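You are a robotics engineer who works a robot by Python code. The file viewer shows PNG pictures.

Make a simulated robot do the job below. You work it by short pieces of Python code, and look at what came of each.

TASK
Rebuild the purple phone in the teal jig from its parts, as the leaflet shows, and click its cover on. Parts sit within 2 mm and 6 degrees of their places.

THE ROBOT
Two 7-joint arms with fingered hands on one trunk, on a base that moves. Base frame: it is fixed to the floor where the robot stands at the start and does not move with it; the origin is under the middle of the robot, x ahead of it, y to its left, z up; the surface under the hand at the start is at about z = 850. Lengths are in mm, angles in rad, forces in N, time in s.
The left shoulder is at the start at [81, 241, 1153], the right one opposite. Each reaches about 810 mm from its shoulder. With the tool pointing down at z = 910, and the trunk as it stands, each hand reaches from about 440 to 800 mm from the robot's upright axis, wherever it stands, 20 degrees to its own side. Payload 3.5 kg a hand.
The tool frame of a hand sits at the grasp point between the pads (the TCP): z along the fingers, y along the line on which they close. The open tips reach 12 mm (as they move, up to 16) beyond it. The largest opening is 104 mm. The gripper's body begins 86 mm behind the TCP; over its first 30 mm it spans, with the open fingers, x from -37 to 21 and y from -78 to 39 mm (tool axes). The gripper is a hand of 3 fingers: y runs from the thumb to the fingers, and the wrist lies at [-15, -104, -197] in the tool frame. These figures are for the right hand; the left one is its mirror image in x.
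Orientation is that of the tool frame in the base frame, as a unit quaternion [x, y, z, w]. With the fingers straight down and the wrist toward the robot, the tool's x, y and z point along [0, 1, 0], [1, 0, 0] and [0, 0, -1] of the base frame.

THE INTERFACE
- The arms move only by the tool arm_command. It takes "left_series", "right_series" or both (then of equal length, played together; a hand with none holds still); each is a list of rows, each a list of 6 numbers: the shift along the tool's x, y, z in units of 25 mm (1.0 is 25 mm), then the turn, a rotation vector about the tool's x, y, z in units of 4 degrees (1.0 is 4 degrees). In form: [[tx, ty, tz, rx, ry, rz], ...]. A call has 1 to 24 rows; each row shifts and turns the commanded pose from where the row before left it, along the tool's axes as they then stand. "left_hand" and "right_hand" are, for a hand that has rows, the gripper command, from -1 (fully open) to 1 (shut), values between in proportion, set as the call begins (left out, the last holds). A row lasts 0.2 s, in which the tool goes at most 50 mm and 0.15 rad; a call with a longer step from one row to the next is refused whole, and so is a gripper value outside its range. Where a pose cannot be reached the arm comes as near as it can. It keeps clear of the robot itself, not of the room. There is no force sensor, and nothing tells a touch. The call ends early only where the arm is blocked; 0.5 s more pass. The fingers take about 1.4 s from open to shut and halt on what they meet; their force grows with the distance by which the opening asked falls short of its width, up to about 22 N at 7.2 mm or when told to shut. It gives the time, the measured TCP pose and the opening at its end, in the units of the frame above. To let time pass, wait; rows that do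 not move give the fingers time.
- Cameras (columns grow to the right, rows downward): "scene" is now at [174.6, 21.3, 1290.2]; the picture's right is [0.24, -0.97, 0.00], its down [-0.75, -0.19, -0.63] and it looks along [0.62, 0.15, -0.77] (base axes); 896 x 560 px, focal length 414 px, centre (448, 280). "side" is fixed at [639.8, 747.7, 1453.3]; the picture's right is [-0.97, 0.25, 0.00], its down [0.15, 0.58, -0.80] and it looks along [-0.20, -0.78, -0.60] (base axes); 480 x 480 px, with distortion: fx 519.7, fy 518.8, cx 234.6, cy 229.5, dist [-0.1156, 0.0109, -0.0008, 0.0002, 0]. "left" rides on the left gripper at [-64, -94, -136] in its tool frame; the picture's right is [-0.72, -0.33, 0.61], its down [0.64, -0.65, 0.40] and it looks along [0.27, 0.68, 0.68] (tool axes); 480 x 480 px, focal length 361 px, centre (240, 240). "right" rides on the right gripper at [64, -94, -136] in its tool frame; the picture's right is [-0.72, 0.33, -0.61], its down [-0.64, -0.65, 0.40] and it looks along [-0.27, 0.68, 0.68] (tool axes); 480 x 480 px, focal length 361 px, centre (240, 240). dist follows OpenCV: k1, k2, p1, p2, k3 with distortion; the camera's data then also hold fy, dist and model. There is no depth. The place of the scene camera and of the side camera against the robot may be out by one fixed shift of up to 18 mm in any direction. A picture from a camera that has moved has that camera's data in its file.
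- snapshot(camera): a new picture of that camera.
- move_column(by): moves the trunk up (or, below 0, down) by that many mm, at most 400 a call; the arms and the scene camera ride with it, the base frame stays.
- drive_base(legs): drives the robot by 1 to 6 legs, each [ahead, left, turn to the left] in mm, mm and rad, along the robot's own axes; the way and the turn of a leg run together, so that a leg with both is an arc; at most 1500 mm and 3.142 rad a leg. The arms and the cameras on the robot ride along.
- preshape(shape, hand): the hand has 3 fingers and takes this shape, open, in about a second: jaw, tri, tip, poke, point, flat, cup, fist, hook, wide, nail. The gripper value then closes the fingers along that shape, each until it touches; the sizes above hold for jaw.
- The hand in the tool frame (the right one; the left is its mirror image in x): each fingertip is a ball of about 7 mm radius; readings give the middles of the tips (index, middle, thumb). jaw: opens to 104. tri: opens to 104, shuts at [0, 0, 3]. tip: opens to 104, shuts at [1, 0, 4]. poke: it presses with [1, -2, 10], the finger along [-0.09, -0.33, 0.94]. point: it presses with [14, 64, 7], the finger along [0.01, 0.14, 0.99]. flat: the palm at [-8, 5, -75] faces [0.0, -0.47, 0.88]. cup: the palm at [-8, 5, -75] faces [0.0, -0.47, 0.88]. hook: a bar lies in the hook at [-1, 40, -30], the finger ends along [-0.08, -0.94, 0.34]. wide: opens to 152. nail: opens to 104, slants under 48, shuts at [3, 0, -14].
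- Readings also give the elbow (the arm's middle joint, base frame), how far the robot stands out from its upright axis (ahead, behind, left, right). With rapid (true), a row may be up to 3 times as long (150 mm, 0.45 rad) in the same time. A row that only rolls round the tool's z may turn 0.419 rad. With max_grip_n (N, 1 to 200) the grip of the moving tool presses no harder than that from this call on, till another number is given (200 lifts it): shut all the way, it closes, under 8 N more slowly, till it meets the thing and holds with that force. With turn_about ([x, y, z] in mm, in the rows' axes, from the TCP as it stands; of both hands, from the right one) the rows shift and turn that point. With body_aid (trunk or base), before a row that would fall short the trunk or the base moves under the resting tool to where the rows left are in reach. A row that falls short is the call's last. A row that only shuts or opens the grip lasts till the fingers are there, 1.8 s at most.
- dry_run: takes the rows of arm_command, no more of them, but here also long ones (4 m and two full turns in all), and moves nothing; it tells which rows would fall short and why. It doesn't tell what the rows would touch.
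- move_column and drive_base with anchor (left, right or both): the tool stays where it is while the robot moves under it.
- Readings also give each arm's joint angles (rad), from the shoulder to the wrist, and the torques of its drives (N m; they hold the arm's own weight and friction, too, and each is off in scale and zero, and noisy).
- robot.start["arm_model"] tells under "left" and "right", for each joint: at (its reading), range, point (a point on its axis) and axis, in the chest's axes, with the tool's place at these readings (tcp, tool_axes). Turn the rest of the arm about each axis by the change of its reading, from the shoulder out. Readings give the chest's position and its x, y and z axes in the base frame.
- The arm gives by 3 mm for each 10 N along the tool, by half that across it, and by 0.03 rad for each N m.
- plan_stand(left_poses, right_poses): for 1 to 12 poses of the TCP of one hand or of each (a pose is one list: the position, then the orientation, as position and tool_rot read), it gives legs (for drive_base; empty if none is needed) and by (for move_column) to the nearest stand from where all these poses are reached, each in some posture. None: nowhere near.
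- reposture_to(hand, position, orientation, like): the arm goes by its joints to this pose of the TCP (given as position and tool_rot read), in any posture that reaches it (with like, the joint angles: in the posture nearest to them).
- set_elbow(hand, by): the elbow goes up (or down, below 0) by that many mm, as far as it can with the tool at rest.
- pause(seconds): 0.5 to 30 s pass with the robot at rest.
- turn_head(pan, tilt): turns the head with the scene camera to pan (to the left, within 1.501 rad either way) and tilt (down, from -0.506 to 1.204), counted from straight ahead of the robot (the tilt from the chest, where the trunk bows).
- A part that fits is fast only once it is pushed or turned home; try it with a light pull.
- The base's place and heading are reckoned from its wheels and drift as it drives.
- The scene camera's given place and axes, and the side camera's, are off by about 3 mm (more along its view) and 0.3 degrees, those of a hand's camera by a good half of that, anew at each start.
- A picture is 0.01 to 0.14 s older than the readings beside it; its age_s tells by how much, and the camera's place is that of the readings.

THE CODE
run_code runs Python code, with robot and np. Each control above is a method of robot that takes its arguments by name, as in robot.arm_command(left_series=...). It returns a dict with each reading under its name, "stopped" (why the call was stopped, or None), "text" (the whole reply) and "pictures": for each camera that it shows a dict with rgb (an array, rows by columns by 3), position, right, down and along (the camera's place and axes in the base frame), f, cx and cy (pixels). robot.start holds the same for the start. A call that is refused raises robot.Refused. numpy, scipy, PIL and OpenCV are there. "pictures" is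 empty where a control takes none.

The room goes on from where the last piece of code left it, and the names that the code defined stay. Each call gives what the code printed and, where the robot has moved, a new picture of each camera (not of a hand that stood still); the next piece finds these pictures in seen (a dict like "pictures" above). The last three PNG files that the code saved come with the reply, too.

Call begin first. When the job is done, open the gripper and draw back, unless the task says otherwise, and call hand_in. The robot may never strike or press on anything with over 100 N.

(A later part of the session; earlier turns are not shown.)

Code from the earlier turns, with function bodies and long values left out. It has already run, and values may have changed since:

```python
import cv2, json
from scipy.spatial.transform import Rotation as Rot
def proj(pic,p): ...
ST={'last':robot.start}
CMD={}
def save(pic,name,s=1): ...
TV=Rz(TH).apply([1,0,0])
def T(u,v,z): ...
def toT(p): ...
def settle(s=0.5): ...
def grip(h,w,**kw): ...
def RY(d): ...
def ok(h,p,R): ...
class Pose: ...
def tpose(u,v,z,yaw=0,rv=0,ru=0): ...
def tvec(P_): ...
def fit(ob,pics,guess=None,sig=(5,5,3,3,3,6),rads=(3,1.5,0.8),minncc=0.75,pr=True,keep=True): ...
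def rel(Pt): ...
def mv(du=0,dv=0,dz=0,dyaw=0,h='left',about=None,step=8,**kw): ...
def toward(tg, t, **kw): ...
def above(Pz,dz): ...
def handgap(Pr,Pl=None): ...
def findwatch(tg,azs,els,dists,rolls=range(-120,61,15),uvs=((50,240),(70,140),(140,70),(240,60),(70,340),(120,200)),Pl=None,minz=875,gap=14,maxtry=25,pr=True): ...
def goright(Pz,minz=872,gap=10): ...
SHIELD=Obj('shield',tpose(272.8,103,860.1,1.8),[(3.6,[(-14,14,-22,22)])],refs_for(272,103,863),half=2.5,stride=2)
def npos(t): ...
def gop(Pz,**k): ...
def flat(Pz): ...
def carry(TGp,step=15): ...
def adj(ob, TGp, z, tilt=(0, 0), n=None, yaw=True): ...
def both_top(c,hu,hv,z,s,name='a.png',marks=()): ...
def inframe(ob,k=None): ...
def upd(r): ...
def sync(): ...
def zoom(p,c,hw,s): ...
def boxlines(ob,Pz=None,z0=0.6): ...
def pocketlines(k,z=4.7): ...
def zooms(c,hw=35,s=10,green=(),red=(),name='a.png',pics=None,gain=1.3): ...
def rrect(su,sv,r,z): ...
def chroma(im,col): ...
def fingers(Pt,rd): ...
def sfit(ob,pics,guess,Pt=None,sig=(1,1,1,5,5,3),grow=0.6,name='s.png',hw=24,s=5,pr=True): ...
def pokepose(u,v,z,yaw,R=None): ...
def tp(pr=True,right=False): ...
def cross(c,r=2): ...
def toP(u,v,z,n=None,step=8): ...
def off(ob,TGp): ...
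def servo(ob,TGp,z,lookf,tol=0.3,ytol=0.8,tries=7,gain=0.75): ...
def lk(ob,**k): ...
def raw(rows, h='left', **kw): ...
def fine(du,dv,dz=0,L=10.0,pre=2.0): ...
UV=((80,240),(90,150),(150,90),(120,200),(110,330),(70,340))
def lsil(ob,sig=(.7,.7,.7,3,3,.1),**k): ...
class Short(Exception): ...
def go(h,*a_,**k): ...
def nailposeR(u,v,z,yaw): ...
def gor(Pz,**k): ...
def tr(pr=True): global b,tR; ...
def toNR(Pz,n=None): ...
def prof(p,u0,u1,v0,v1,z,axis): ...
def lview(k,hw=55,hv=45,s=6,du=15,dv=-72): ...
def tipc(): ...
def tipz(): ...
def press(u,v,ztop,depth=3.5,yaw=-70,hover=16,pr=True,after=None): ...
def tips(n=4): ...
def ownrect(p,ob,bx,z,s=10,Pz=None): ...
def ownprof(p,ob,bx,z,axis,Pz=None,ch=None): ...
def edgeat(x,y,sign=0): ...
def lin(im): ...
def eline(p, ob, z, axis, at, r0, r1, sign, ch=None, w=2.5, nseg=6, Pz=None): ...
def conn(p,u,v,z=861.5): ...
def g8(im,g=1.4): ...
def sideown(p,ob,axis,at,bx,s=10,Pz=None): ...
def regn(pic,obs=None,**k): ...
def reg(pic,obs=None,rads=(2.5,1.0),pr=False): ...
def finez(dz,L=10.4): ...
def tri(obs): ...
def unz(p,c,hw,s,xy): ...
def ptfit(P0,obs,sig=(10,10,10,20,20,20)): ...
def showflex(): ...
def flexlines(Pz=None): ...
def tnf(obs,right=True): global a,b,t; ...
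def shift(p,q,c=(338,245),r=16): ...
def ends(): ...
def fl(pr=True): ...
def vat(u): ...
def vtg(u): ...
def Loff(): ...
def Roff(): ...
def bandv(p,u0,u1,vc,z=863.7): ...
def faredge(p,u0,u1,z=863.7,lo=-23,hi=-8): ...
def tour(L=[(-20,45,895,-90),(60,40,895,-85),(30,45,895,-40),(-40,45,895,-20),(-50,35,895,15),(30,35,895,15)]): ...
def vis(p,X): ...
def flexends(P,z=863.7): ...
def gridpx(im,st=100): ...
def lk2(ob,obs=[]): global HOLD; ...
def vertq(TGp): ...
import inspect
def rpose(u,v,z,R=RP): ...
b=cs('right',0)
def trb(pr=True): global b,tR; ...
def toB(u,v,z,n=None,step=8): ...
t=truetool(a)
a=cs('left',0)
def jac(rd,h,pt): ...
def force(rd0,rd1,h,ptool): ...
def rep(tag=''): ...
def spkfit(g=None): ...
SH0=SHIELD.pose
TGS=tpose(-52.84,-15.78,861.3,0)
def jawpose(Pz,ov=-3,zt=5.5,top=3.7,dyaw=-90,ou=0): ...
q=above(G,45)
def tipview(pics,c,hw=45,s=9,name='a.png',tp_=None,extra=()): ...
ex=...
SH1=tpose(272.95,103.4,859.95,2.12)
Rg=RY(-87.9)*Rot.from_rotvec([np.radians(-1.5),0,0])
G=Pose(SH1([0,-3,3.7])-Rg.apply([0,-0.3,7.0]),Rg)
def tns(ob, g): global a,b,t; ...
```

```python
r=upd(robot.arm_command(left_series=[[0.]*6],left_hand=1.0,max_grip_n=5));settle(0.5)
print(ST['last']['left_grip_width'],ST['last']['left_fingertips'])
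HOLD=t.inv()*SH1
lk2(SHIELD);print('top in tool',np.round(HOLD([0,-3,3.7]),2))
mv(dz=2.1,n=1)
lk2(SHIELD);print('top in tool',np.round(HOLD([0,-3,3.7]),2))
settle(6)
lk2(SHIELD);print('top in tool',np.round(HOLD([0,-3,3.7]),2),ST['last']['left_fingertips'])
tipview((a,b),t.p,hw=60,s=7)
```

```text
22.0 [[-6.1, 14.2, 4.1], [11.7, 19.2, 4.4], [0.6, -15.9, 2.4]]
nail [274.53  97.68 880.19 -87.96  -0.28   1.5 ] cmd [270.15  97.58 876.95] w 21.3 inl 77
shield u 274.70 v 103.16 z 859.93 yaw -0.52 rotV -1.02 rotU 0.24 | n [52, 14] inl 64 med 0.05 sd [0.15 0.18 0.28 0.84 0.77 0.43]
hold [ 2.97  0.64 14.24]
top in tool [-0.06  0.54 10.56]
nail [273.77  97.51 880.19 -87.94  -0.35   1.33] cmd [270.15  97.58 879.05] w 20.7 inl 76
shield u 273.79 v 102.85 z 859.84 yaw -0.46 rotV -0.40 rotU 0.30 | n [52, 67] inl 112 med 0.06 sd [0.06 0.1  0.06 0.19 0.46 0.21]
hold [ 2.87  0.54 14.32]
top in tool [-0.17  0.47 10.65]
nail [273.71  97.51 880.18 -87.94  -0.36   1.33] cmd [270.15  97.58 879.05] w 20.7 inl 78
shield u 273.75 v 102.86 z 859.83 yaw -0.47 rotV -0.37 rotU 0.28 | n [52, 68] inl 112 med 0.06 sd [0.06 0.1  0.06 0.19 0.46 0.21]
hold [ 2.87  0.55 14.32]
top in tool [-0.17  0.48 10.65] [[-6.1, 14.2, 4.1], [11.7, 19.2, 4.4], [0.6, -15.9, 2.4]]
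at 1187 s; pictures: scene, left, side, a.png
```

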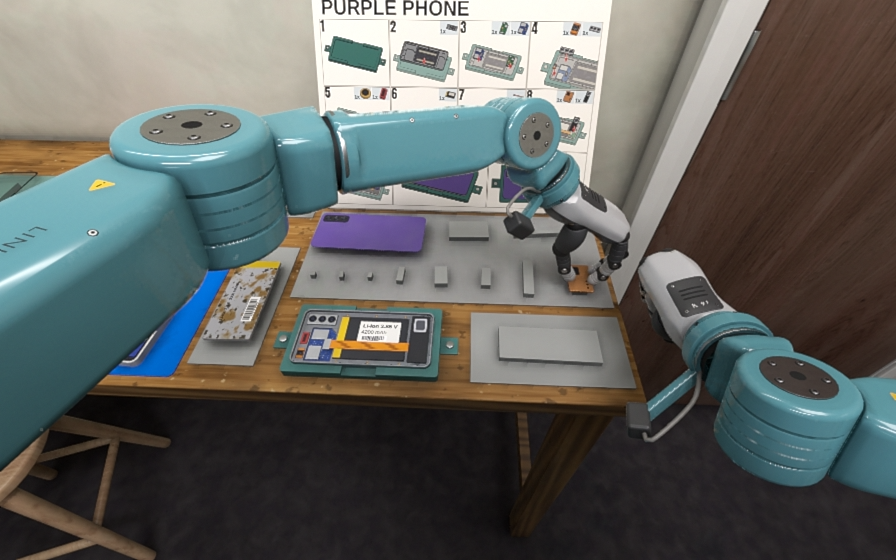

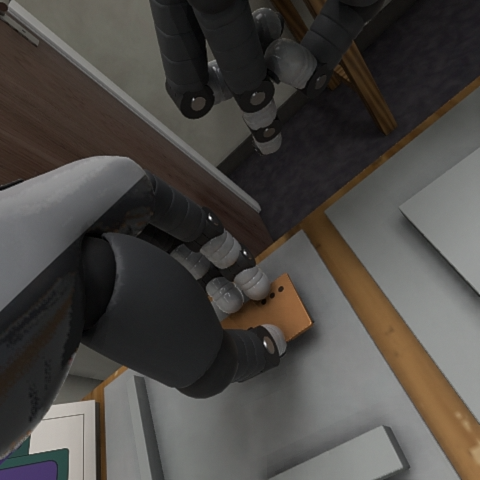

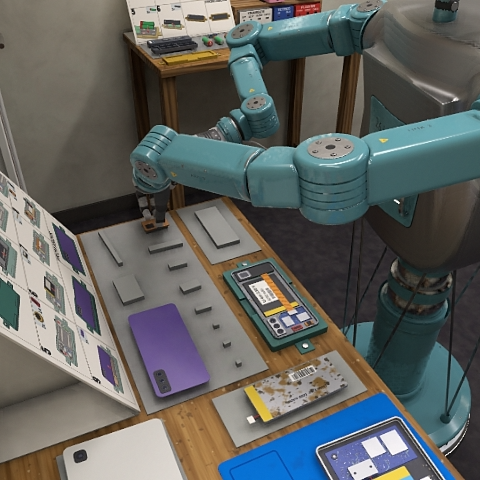

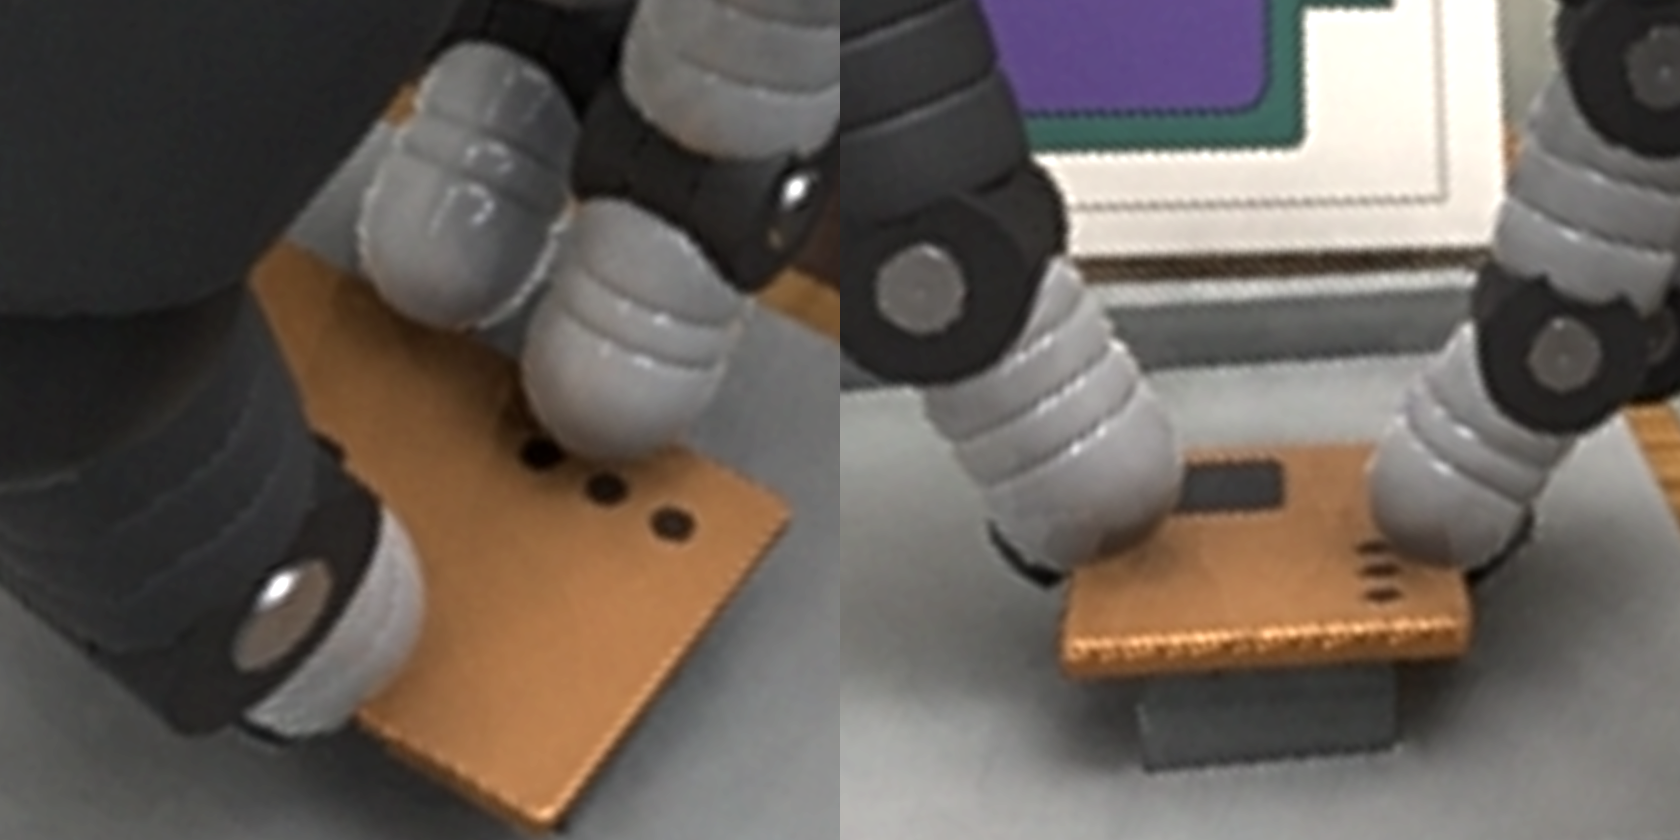

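```python
mv(dz=2.1,n=1) if False else None
grip('left',41,max_grip_n=20);settle(0.5)
tnf([]);f=fit(SHIELD,[a,b],guess=SHIELD.pose);print(rel(t))
v_=tvec(SHIELD.pose);SH1=tpose(v_[0],v_[1],859.9,v_[3])
Rg=RY(v_[3]-90)*Rot.from_rotvec([np.radians(-1.8),0,0])
G=Pose(SH1([0,-3,3.7])-Rg.apply([0,-0.3,4.0]),Rg)
print(rel(G),ok('left',G.p,G.R))
tipview((a,b),t.p,hw=60,s=7)
```

```text
nail [273.43  97.57 879.24 -87.96  -0.35   1.27] cmd [270.15  97.58 879.05] w 42.4 inl 77
shield u 273.70 v 103.00 z 859.78 yaw -0.19 rotV -0.21 rotU 0.23 | n [109, 141] inl 224 med 0.07 sd [0.04 0.07 0.04 0.15 0.24 0.16]
[272.68 100.11 873.2  -87.96  -0.35   1.27]
[273.86  99.99 867.61 -90.19   0.     1.8 ] ok
at 1190 s; pictures: scene, left, side, a.png
```

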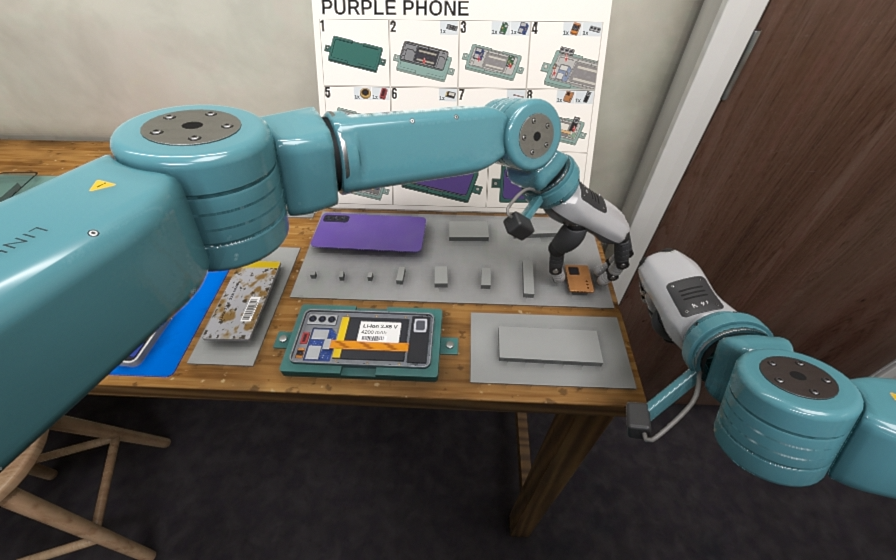

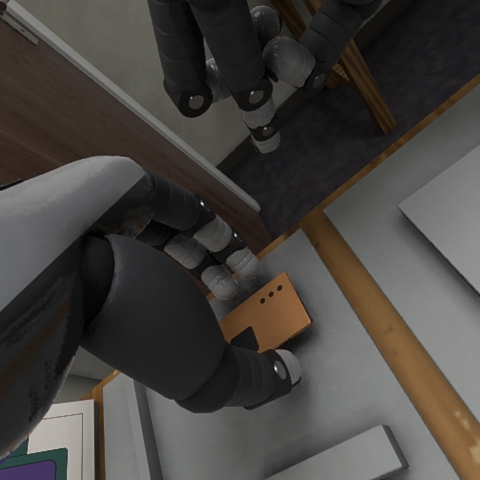

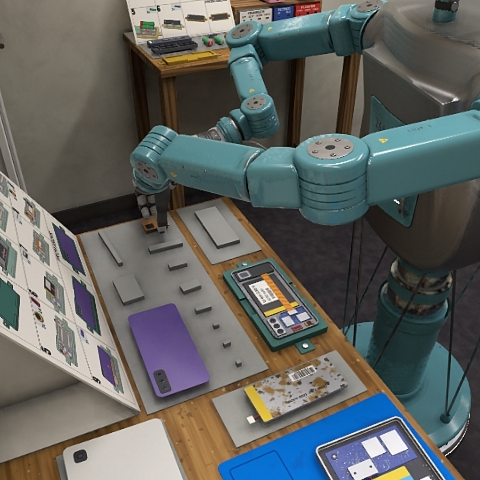

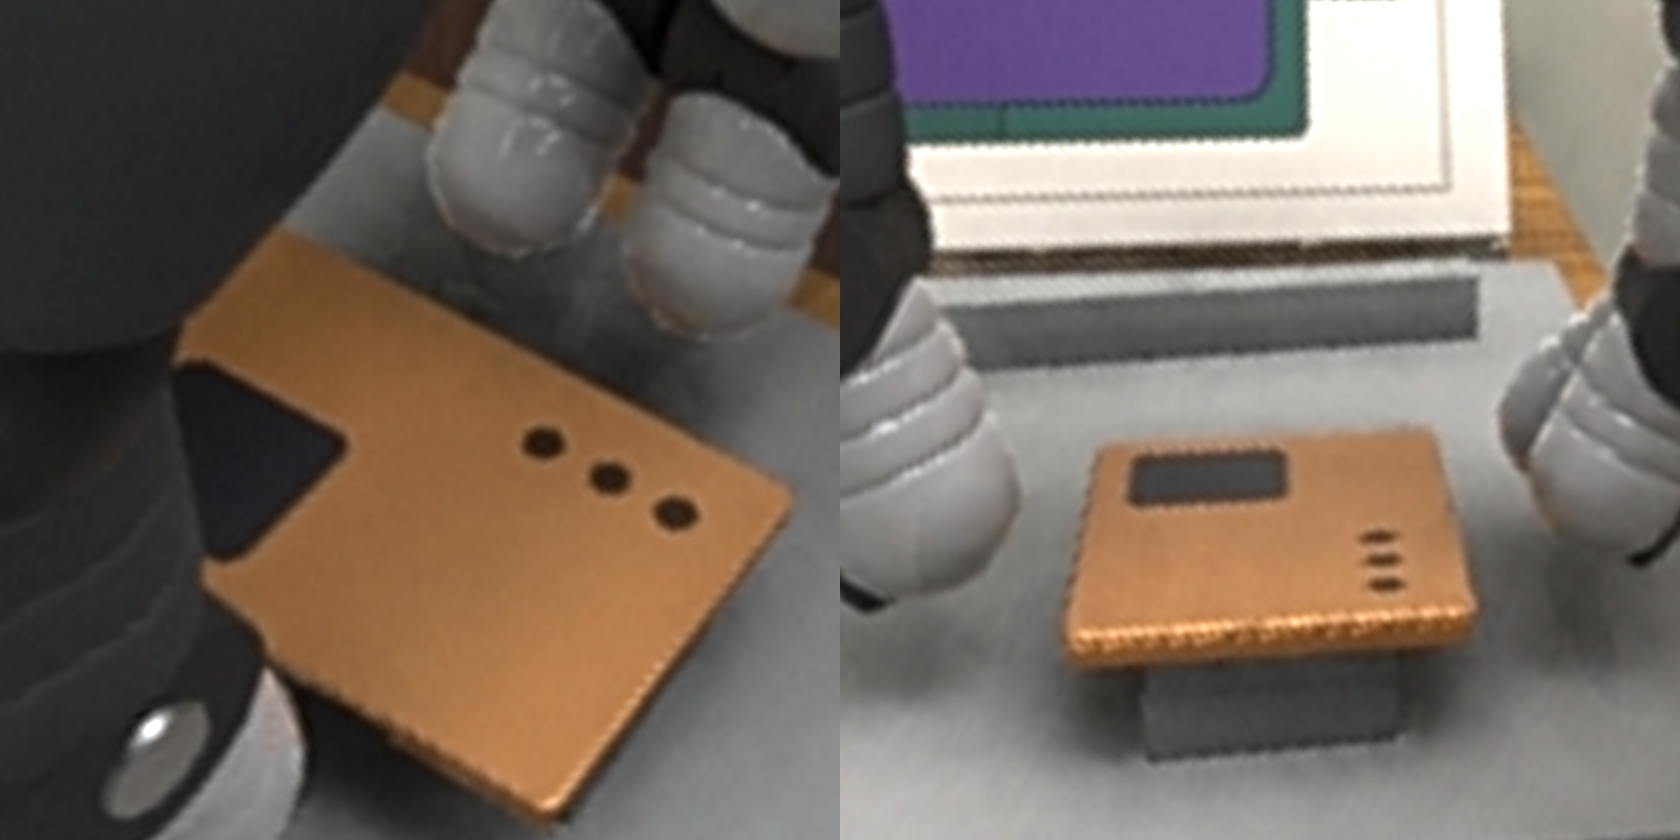

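```python
toward(G,t,n=3);tns(SHIELD,SH1)
e=t.inv()(SH1([0,-3,3.7]))
if abs(e[2]-4.0)>0.6 or abs(e[1]+0.3)>0.8:
    toward(G,t,n=1);tns(SHIELD,SH1)
e=t.inv()(SH1([0,-3,3.7]));print(e)
if abs(e[2]-4.0)<0.7:
    r=upd(robot.arm_command(left_series=[[0.]*6],left_hand=1.0,max_grip_n=4));settle(0.5)
    print(ST['last']['left_grip_width'],ST['last']['left_fingertips'])
    HOLD=t.inv()*SH1
    lk2(SHIELD);print('top in tool',np.round(HOLD([0,-3,3.7]),2))
tipview((a,b),t.p,hw=60,s=7)
```

```text
nail [274.81  97.5  872.95 -90.26   0.17   1.87] cmd [271.18  97.4  873.44] w 42.4 inl 180
   tool [274.22 100.12 866.93 -90.26   0.17   1.87] want [273.86  99.99 867.61 -90.19   0.     1.8 ] own top in tool [-0.14 -0.64  3.31]
nail [274.88  97.57 873.9  -90.26   0.17   1.95] cmd [270.83  97.29 874.13] w 42.4 inl 180
   tool [274.3  100.19 867.89 -90.26   0.17   1.95] want [273.86  99.99 867.61 -90.19   0.     1.8 ] own top in tool [-0.21 -0.75  4.26]
[-0.21 -0.75  4.26]
29.5 [[-6.2, 21.0, 1.7], [10.7, 21.5, 4.2], [-0.5, -23.0, 3.1]]
nail [274.61  97.47 873.98 -90.26   0.15   2.03] cmd [270.83  97.29 874.13] w 29.5 inl 76
shield u 274.89 v 103.01 z 859.93 yaw 2.50 rotV -0.25 rotU -0.12 | n [96, 125] inl 202 med 0.08 sd [0.04 0.07 0.04 0.16 0.24 0.18]
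hold [2.9  0.55 8.06]
top in tool [-0.08  0.81  4.36]
at 1194 s; pictures: scene, left, side, a.png
```

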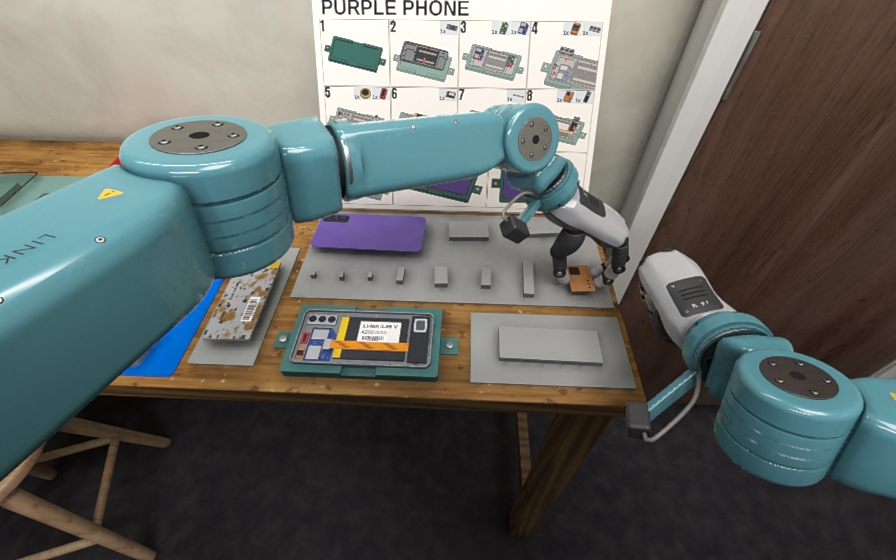

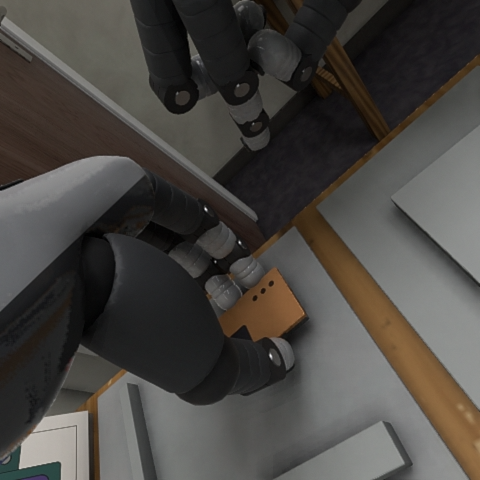

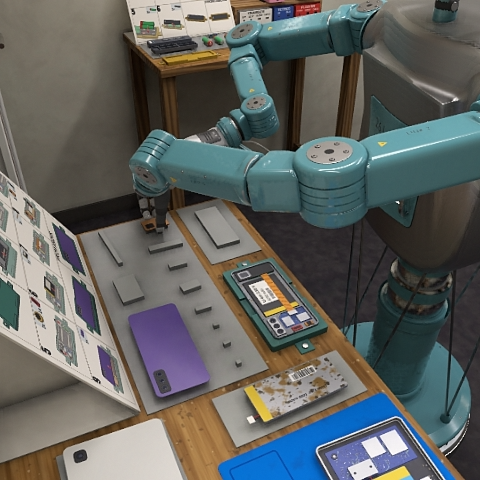

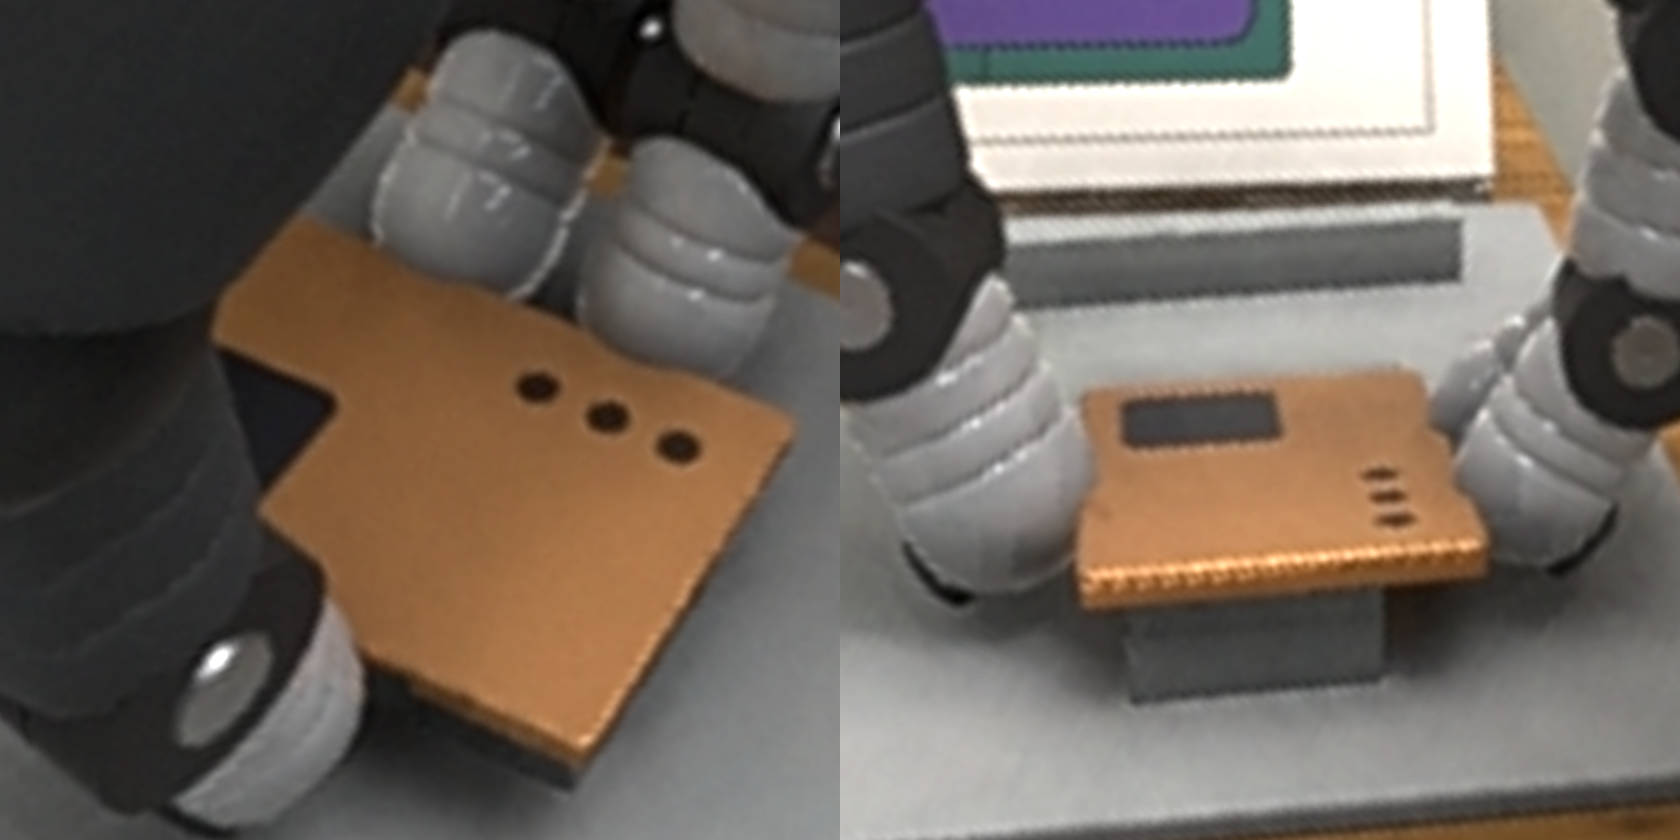

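```python
mv(dz=3.1,n=2)
for k in range(3):
    lk2(SHIELD);print('top in tool',np.round(HOLD([0,-3,3.7]),2),ST['last']['left_fingertips'],ST['last']['left_grip_width'])
    if k<2:settle(5)
tipview((a,b),t.p,hw=60,s=7)
```

```text
nail [274.47  97.65 876.98 -90.27   0.15   2.07] cmd [270.83  97.29 877.23] w 29.5 inl 76
shield u 274.77 v 103.14 z 862.93 yaw 2.52 rotV -0.35 rotU -0.95 | n [95, 122] inl 202 med 0.08 sd [0.05 0.07 0.04 0.15 0.24 0.18]
hold [2.86 0.57 8.07]
top in tool [-0.07  0.82  4.31] [[-6.2, 21.0, 1.7], [10.7, 21.5, 4.2], [-0.5, -23.0, 3.1]] 29.5
nail [274.43  97.65 876.91 -90.27   0.15   2.07] cmd [270.83  97.29 877.23] w 28.2 inl 76
shield u 274.60 v 103.45 z 862.71 yaw 4.37 rotV 0.06 rotU 1.44 | n [94, 125] inl 200 med 0.08 sd [0.04 0.07 0.04 0.16 0.25 0.19]
hold [3.16 0.42 8.21]
top in tool [0.09 0.81 4.59] [[-5.1, 22.5, 3.6], [11.4, 20.0, 4.4], [-0.5, -22.8, 2.6]] 28.2
nail [274.44  97.65 876.9  -90.27   0.15   2.07] cmd [270.83  97.29 877.23] w 28.1 inl 78
shield u 274.45 v 103.49 z 862.67 yaw 3.87 rotV -0.24 rotU 1.38 | n [94, 127] inl 203 med 0.08 sd [0.05 0.07 0.04 0.15 0.25 0.18]
hold [3.21 0.27 8.24]
top in tool [0.14 0.61 4.61] [[-5.7, 21.5, 3.2], [11.4, 20.0, 4.4], [-0.5, -22.8, 2.6]] 28.1
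at 1206 s; pictures: scene, left, side, a.png
```

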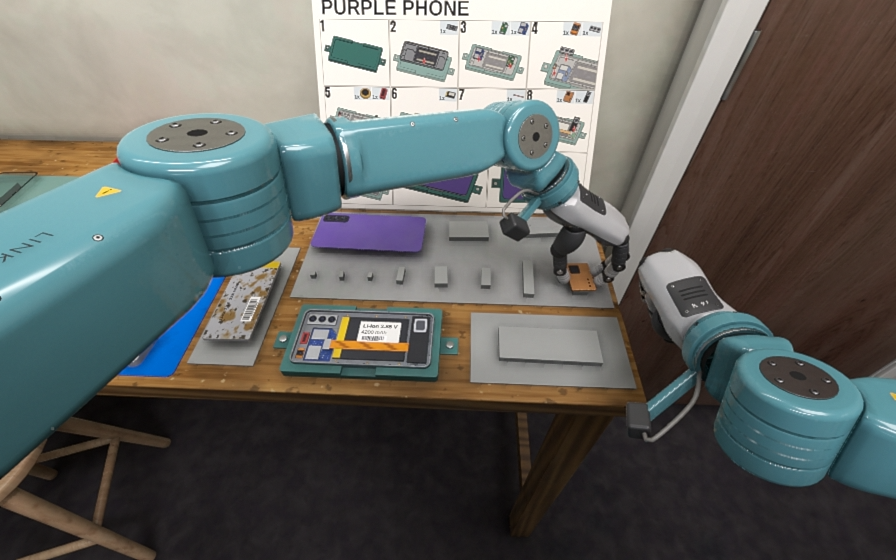

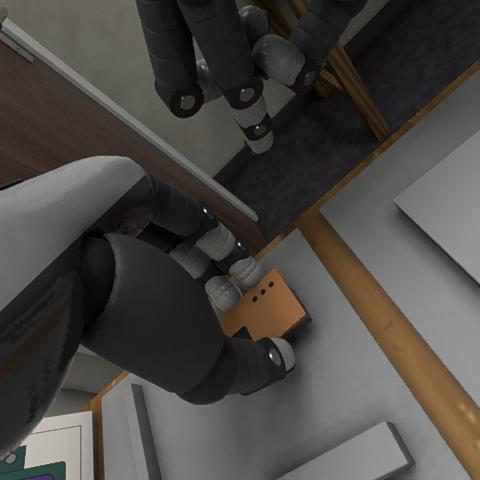

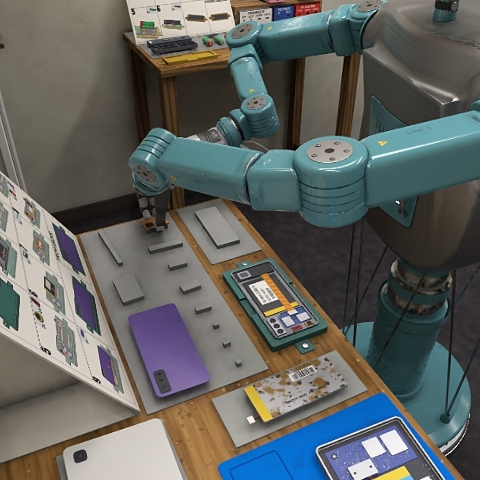

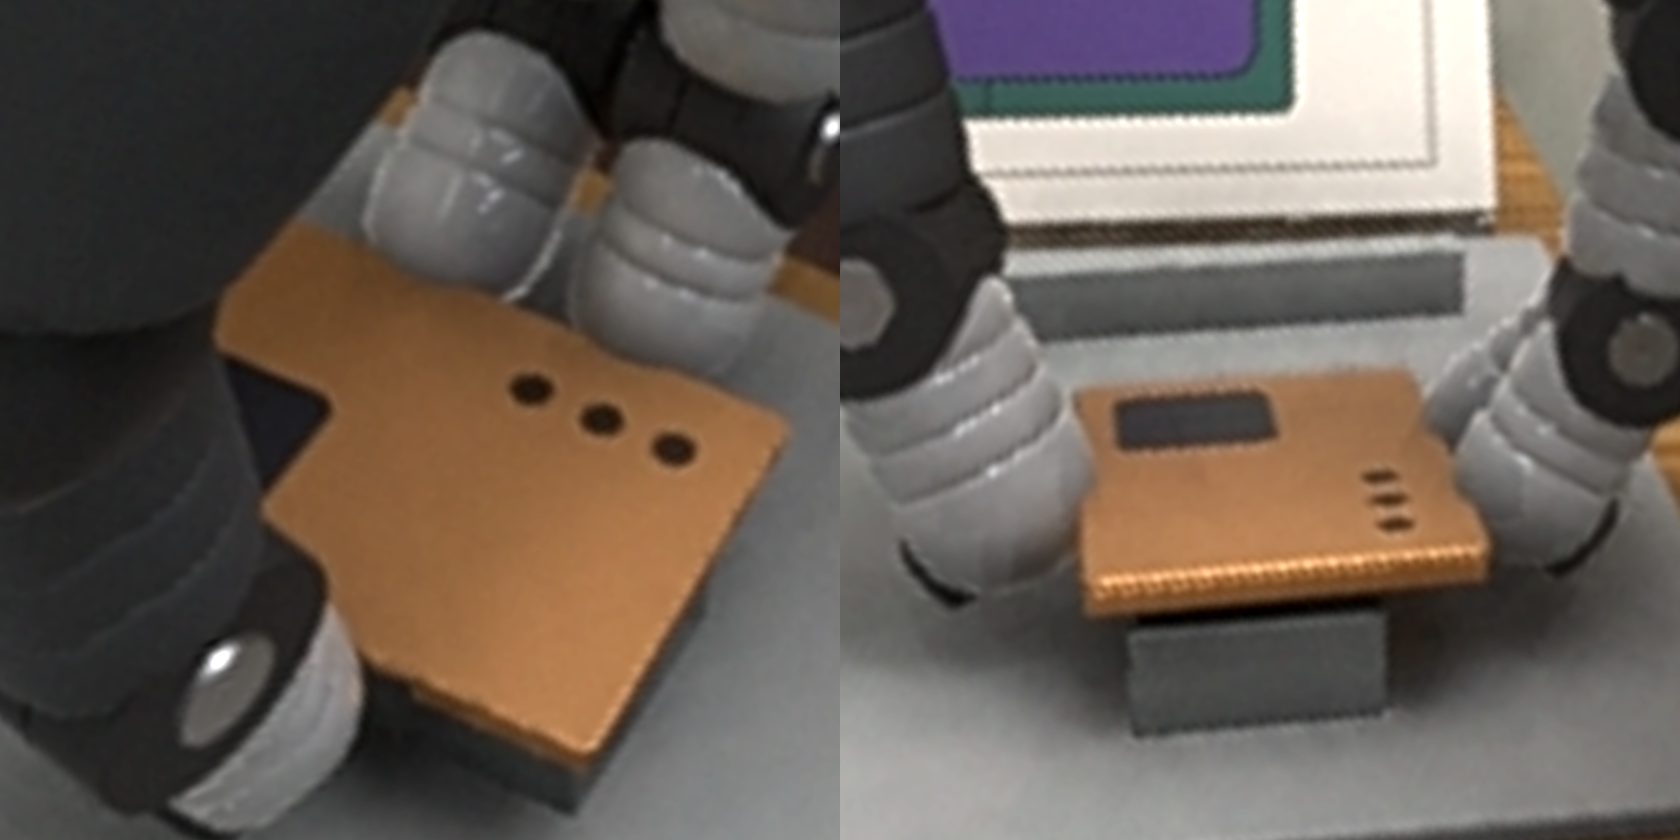

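```python
lk2(SHIELD);print('top in tool',np.round(HOLD([0,-3,3.7]),2))
Qt=TGS*HOLD.inv();print(rel(Qt))
W=findwatch(T(-53,-16,866),[0,10,-10,20],[20,25,30],[190,210,230,260],uvs=UV,Pl=[above(Qt,7),above(Qt,25),Pose(Qt.p+70*TV+[0,0,20],Qt.R)],minz=888,gap=20)
mv(dz=15,step=8)
q=Pose(Qt.p+75*TV+[0,0,17],Qt.R)
print(ok('left',q.p,q.R))
toward(q,Pose(t.p+[0,0,15],t.R),step=20)
print(goright(W))
lk2(SHIELD);print('top in tool',np.round(HOLD([0,-3,3.7]),2))
```

```text
nail [274.44  97.66 876.89 -90.26   0.15   2.07] cmd [270.83  97.29 877.23] w 28.1 inl 77
shield u 274.44 v 103.50 z 862.66 yaw 3.89 rotV -0.27 rotU 1.38 | n [94, 129] inl 204 med 0.09 sd [0.05 0.07 0.04 0.15 0.25 0.18]
hold [3.21 0.26 8.23]
top in tool [0.13 0.6  4.61]
[-53.59 -18.76 869.58 -94.15  -1.25   1.91]
no view 0
ok
Traceback (most recent call last):
  File "code237", line 8, in <module>
    print(goright(W))
          ~~~~~~~^^^
  File "code41", line 21, in goright
    c=pathok(Pz)
  File "code40", line 25, in pathok
    p0,Ra=frm or CMD['right'];dr=(Ra.inv()*Pz.R).as_rotvec();o=[]
                                           ^^^^
AttributeError: 'NoneType' object has no attribute 'R'
at 1211 s; pictures: scene, left, side
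```

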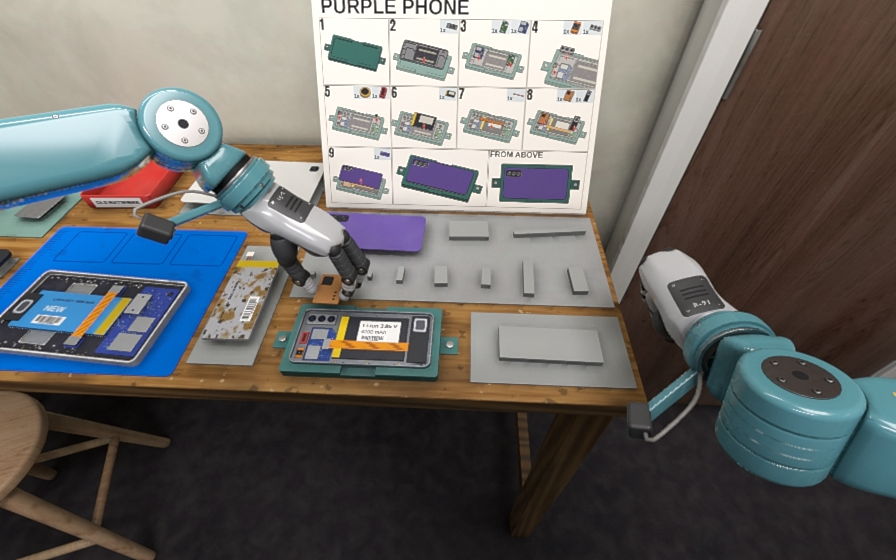

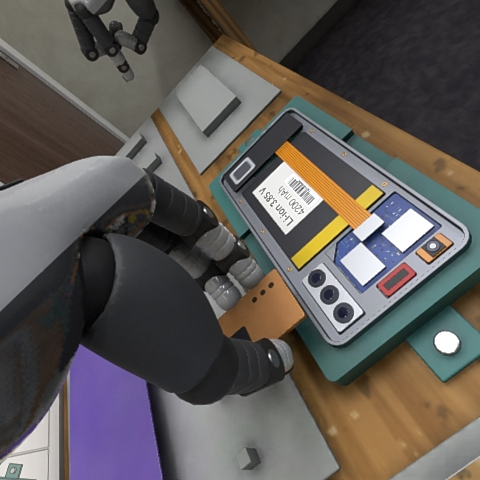

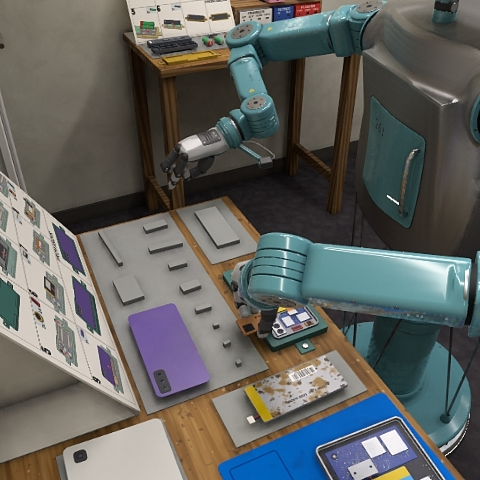

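```python
W=findwatch(T(-53,-16,866),[20,30,40,50,60],[20,25,30,35],[190,210,230,260],uvs=UV,Pl=[above(Qt,7),above(Qt,25),Pose(Qt.p+70*TV+[0,0,20],Qt.R)],minz=885,gap=20)
if W is not None:
    print(goright(W))
    lk2(SHIELD);print('top in tool',np.round(HOLD([0,-3,3.7]),2))
```

```text
view (30, 20, -75, 260, (110, 330)) [-12.25 -73.03 945.38] gap 25
True
nail [-53.65  49.35 891.5  -94.3   -1.75   1.85] cmd [-56.78  53.37 893.  ] w 27.8 inl 565
shield u -53.93 v 54.62 z 877.76 yaw -0.14 rotV 0.22 rotU -0.08 | n [90, 79] inl 134 med 0.12 sd [0.06 0.07 0.04 0.14 0.25 0.22]
hold [ 3.05 -0.31  7.54]
top in tool [-0.05  0.04  3.94]
at 1214 s; pictures: scene, right, side
```

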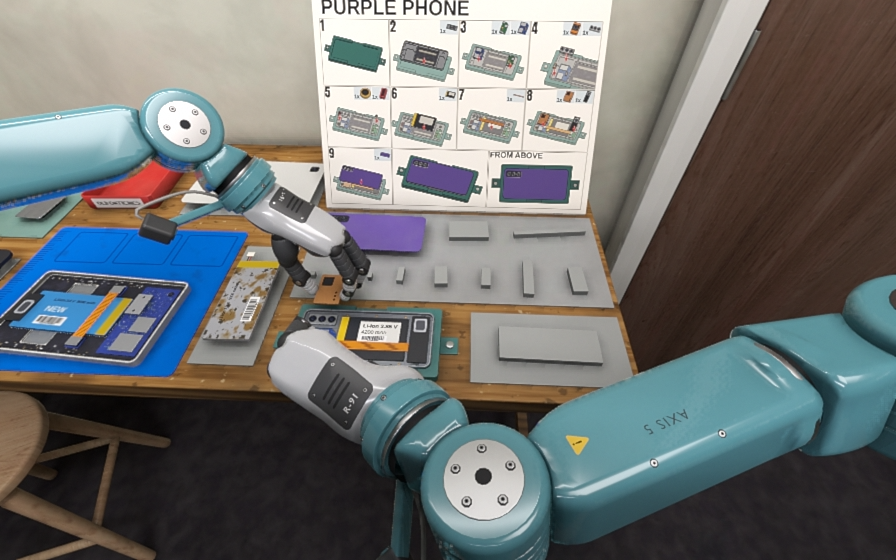

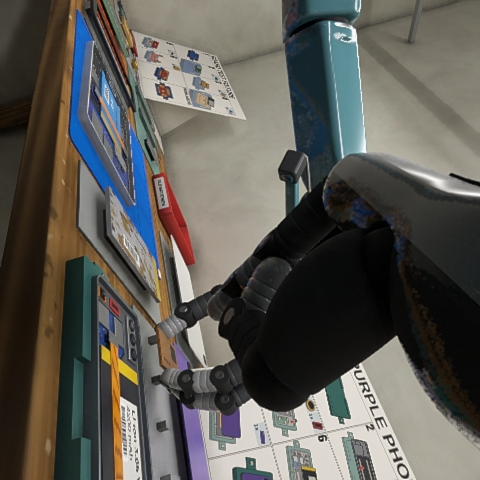

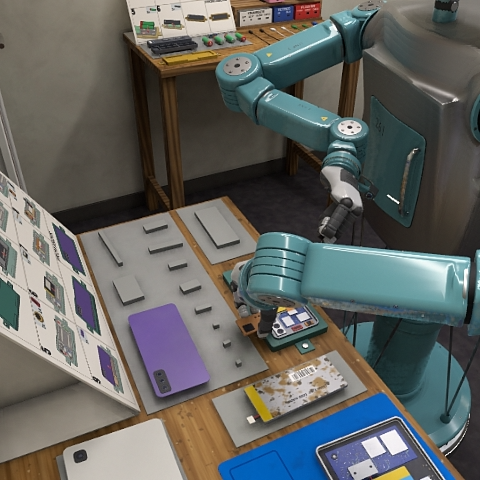

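```python
print(handgap(Pose(*CMD['right']),above(TGS*HOLD.inv(),13)))
carry(above(TGS,14),step=12)
lk2(SHIELD);print(off(SHIELD,TGS))
adj(SHIELD,TGS,872,n=2)
lk2(SHIELD);print(off(SHIELD,TGS))
zooms(T(-53,-16,868),hw=55,s=7,green=boxlines(SHIELD,TGS),red=boxlines(SHIELD))
```

```text
25.29002467317651
nail [-51.46 -22.65 889.47 -94.26  -1.49   2.13] cmd [-55.73 -17.05 890.53] w 28.0 inl 378
shield u -51.74 v -17.32 z 875.94 yaw -0.14 rotV -0.48 rotU 0.23 | n [90, 103] inl 160 med 0.15 sd [0.05 0.07 0.03 0.12 0.19 0.2 ]
hold [ 3.04 -0.37  7.35]
(np.float64(1.0971791318391695), np.float64(-1.5422672294411086), np.float64(-0.14115128518690767))
nail [-52.96 -20.42 885.48 -94.29  -1.48   2.25] cmd [-56.82 -15.51 886.59] w 27.0 inl 352
shield u -53.12 v -14.90 z 871.86 yaw -1.21 rotV -0.17 rotU 1.44 | n [91, 102] inl 164 med 0.11 sd [0.05 0.07 0.03 0.12 0.19 0.19]
hold [ 3.25 -0.3   7.44]
(np.float64(-0.2794104599317109), np.float64(0.8801965854544278), np.float64(-1.2123165240103617))
at 1218 s; pictures: scene, left, side, a.png
```

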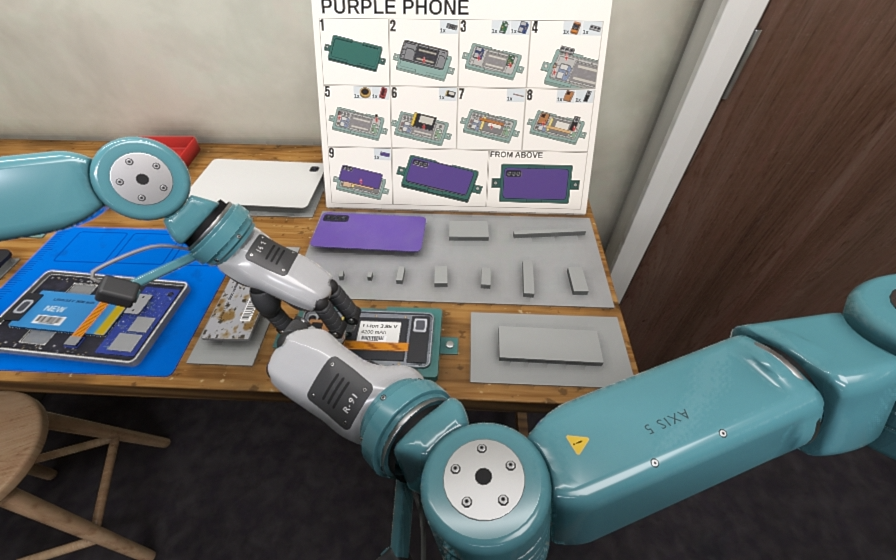

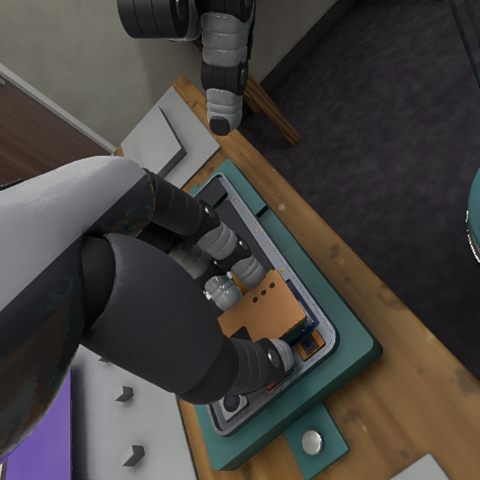

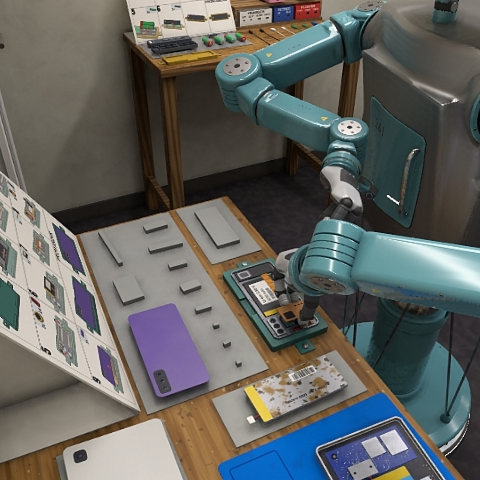

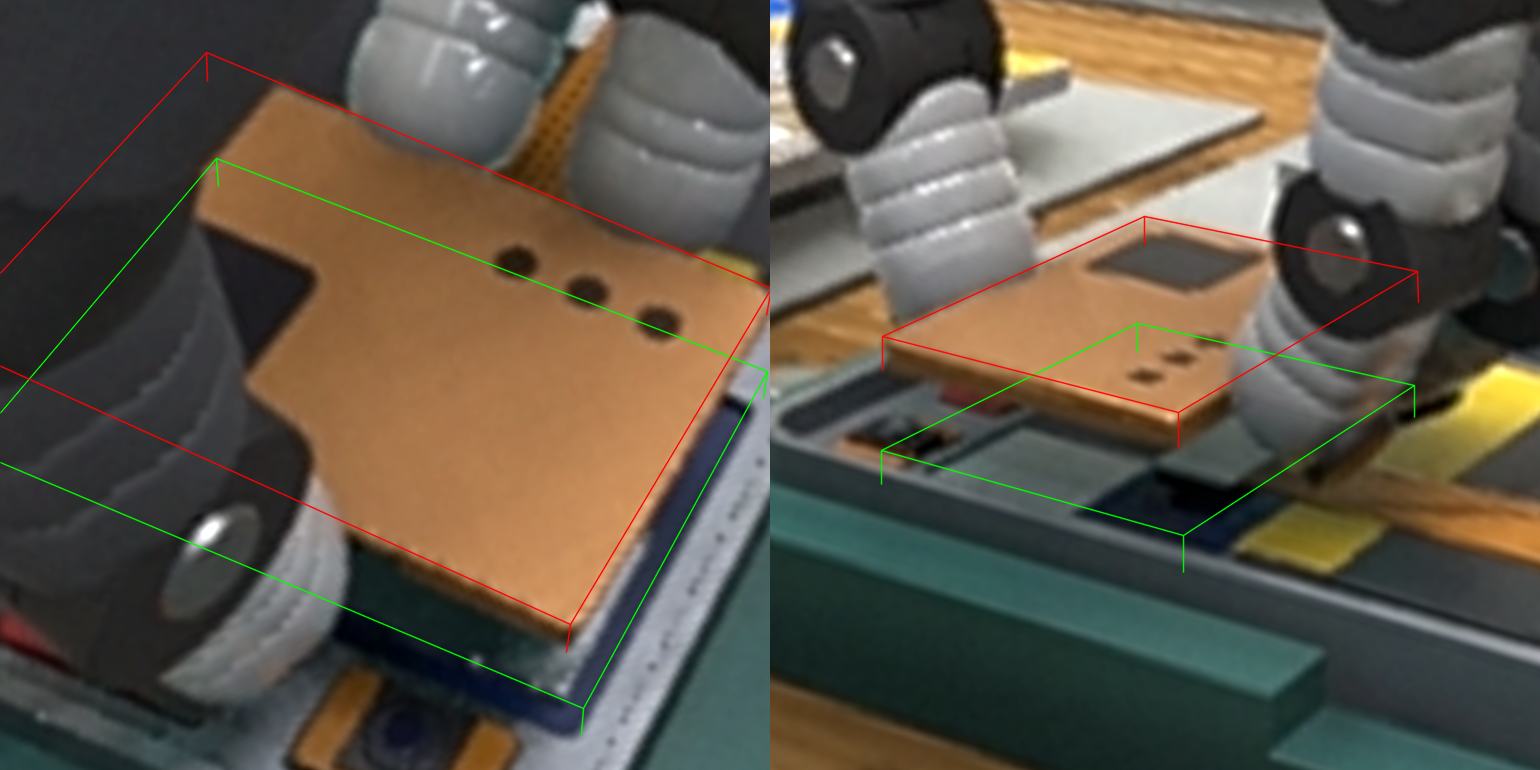

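```python
NI=np.array([[-9.5,23.5,13.3],[-2.5,23.5,13.3]]);NT=np.array([[-3.5,-26.5,12.5],[3.5,-26.5,12.5]])
def nails(): print('index nail',toT(t(NI[0])),'thumb nail',toT(t(NT[0])))
nails()
TGS2=tpose(-52.6,-15.3,861.3,0)
adj(SHIELD,TGS2,869.9,tilt=(0.6,0),n=2)
lk2(SHIELD);print(off(SHIELD,TGS2));nails()
ex=[(t(NI),(0,255,0)),(t(NT),(0,255,0)),(np.array([T(-35,-22.5,863.6),T(-15,-22.5,863.6)]),(255,0,0)),(np.array([T(-82.2,-35,865.2),T(-82.2,0,865.2)]),(255,0,0))]
tipview((a,b),T(-53,-20,868),hw=65,s=7,extra=ex)
```

```text
index nail [-30.14 -29.53 867.27] thumb nail [-79.54 -19.84 865.95]
nail [-52.25 -21.25 883.26 -92.96  -1.57   1.27] cmd [-56.04 -15.9  884.63] w 27.0 inl 391
shield u -52.79 v -16.07 z 869.61 yaw 0.83 rotV 0.66 rotU 1.70 | n [91, 120] inl 184 med 0.11 sd [0.05 0.06 0.03 0.1  0.19 0.18]
hold [ 2.92 -0.3   7.49]
(np.float64(-0.18846920947291324), np.float64(-0.7672575302626683), np.float64(0.8291805466319602))
index nail [-29.54 -29.85 864.67] thumb nail [-79.17 -21.29 864.2 ]
at 1219 s; pictures: scene, side, a.png
```

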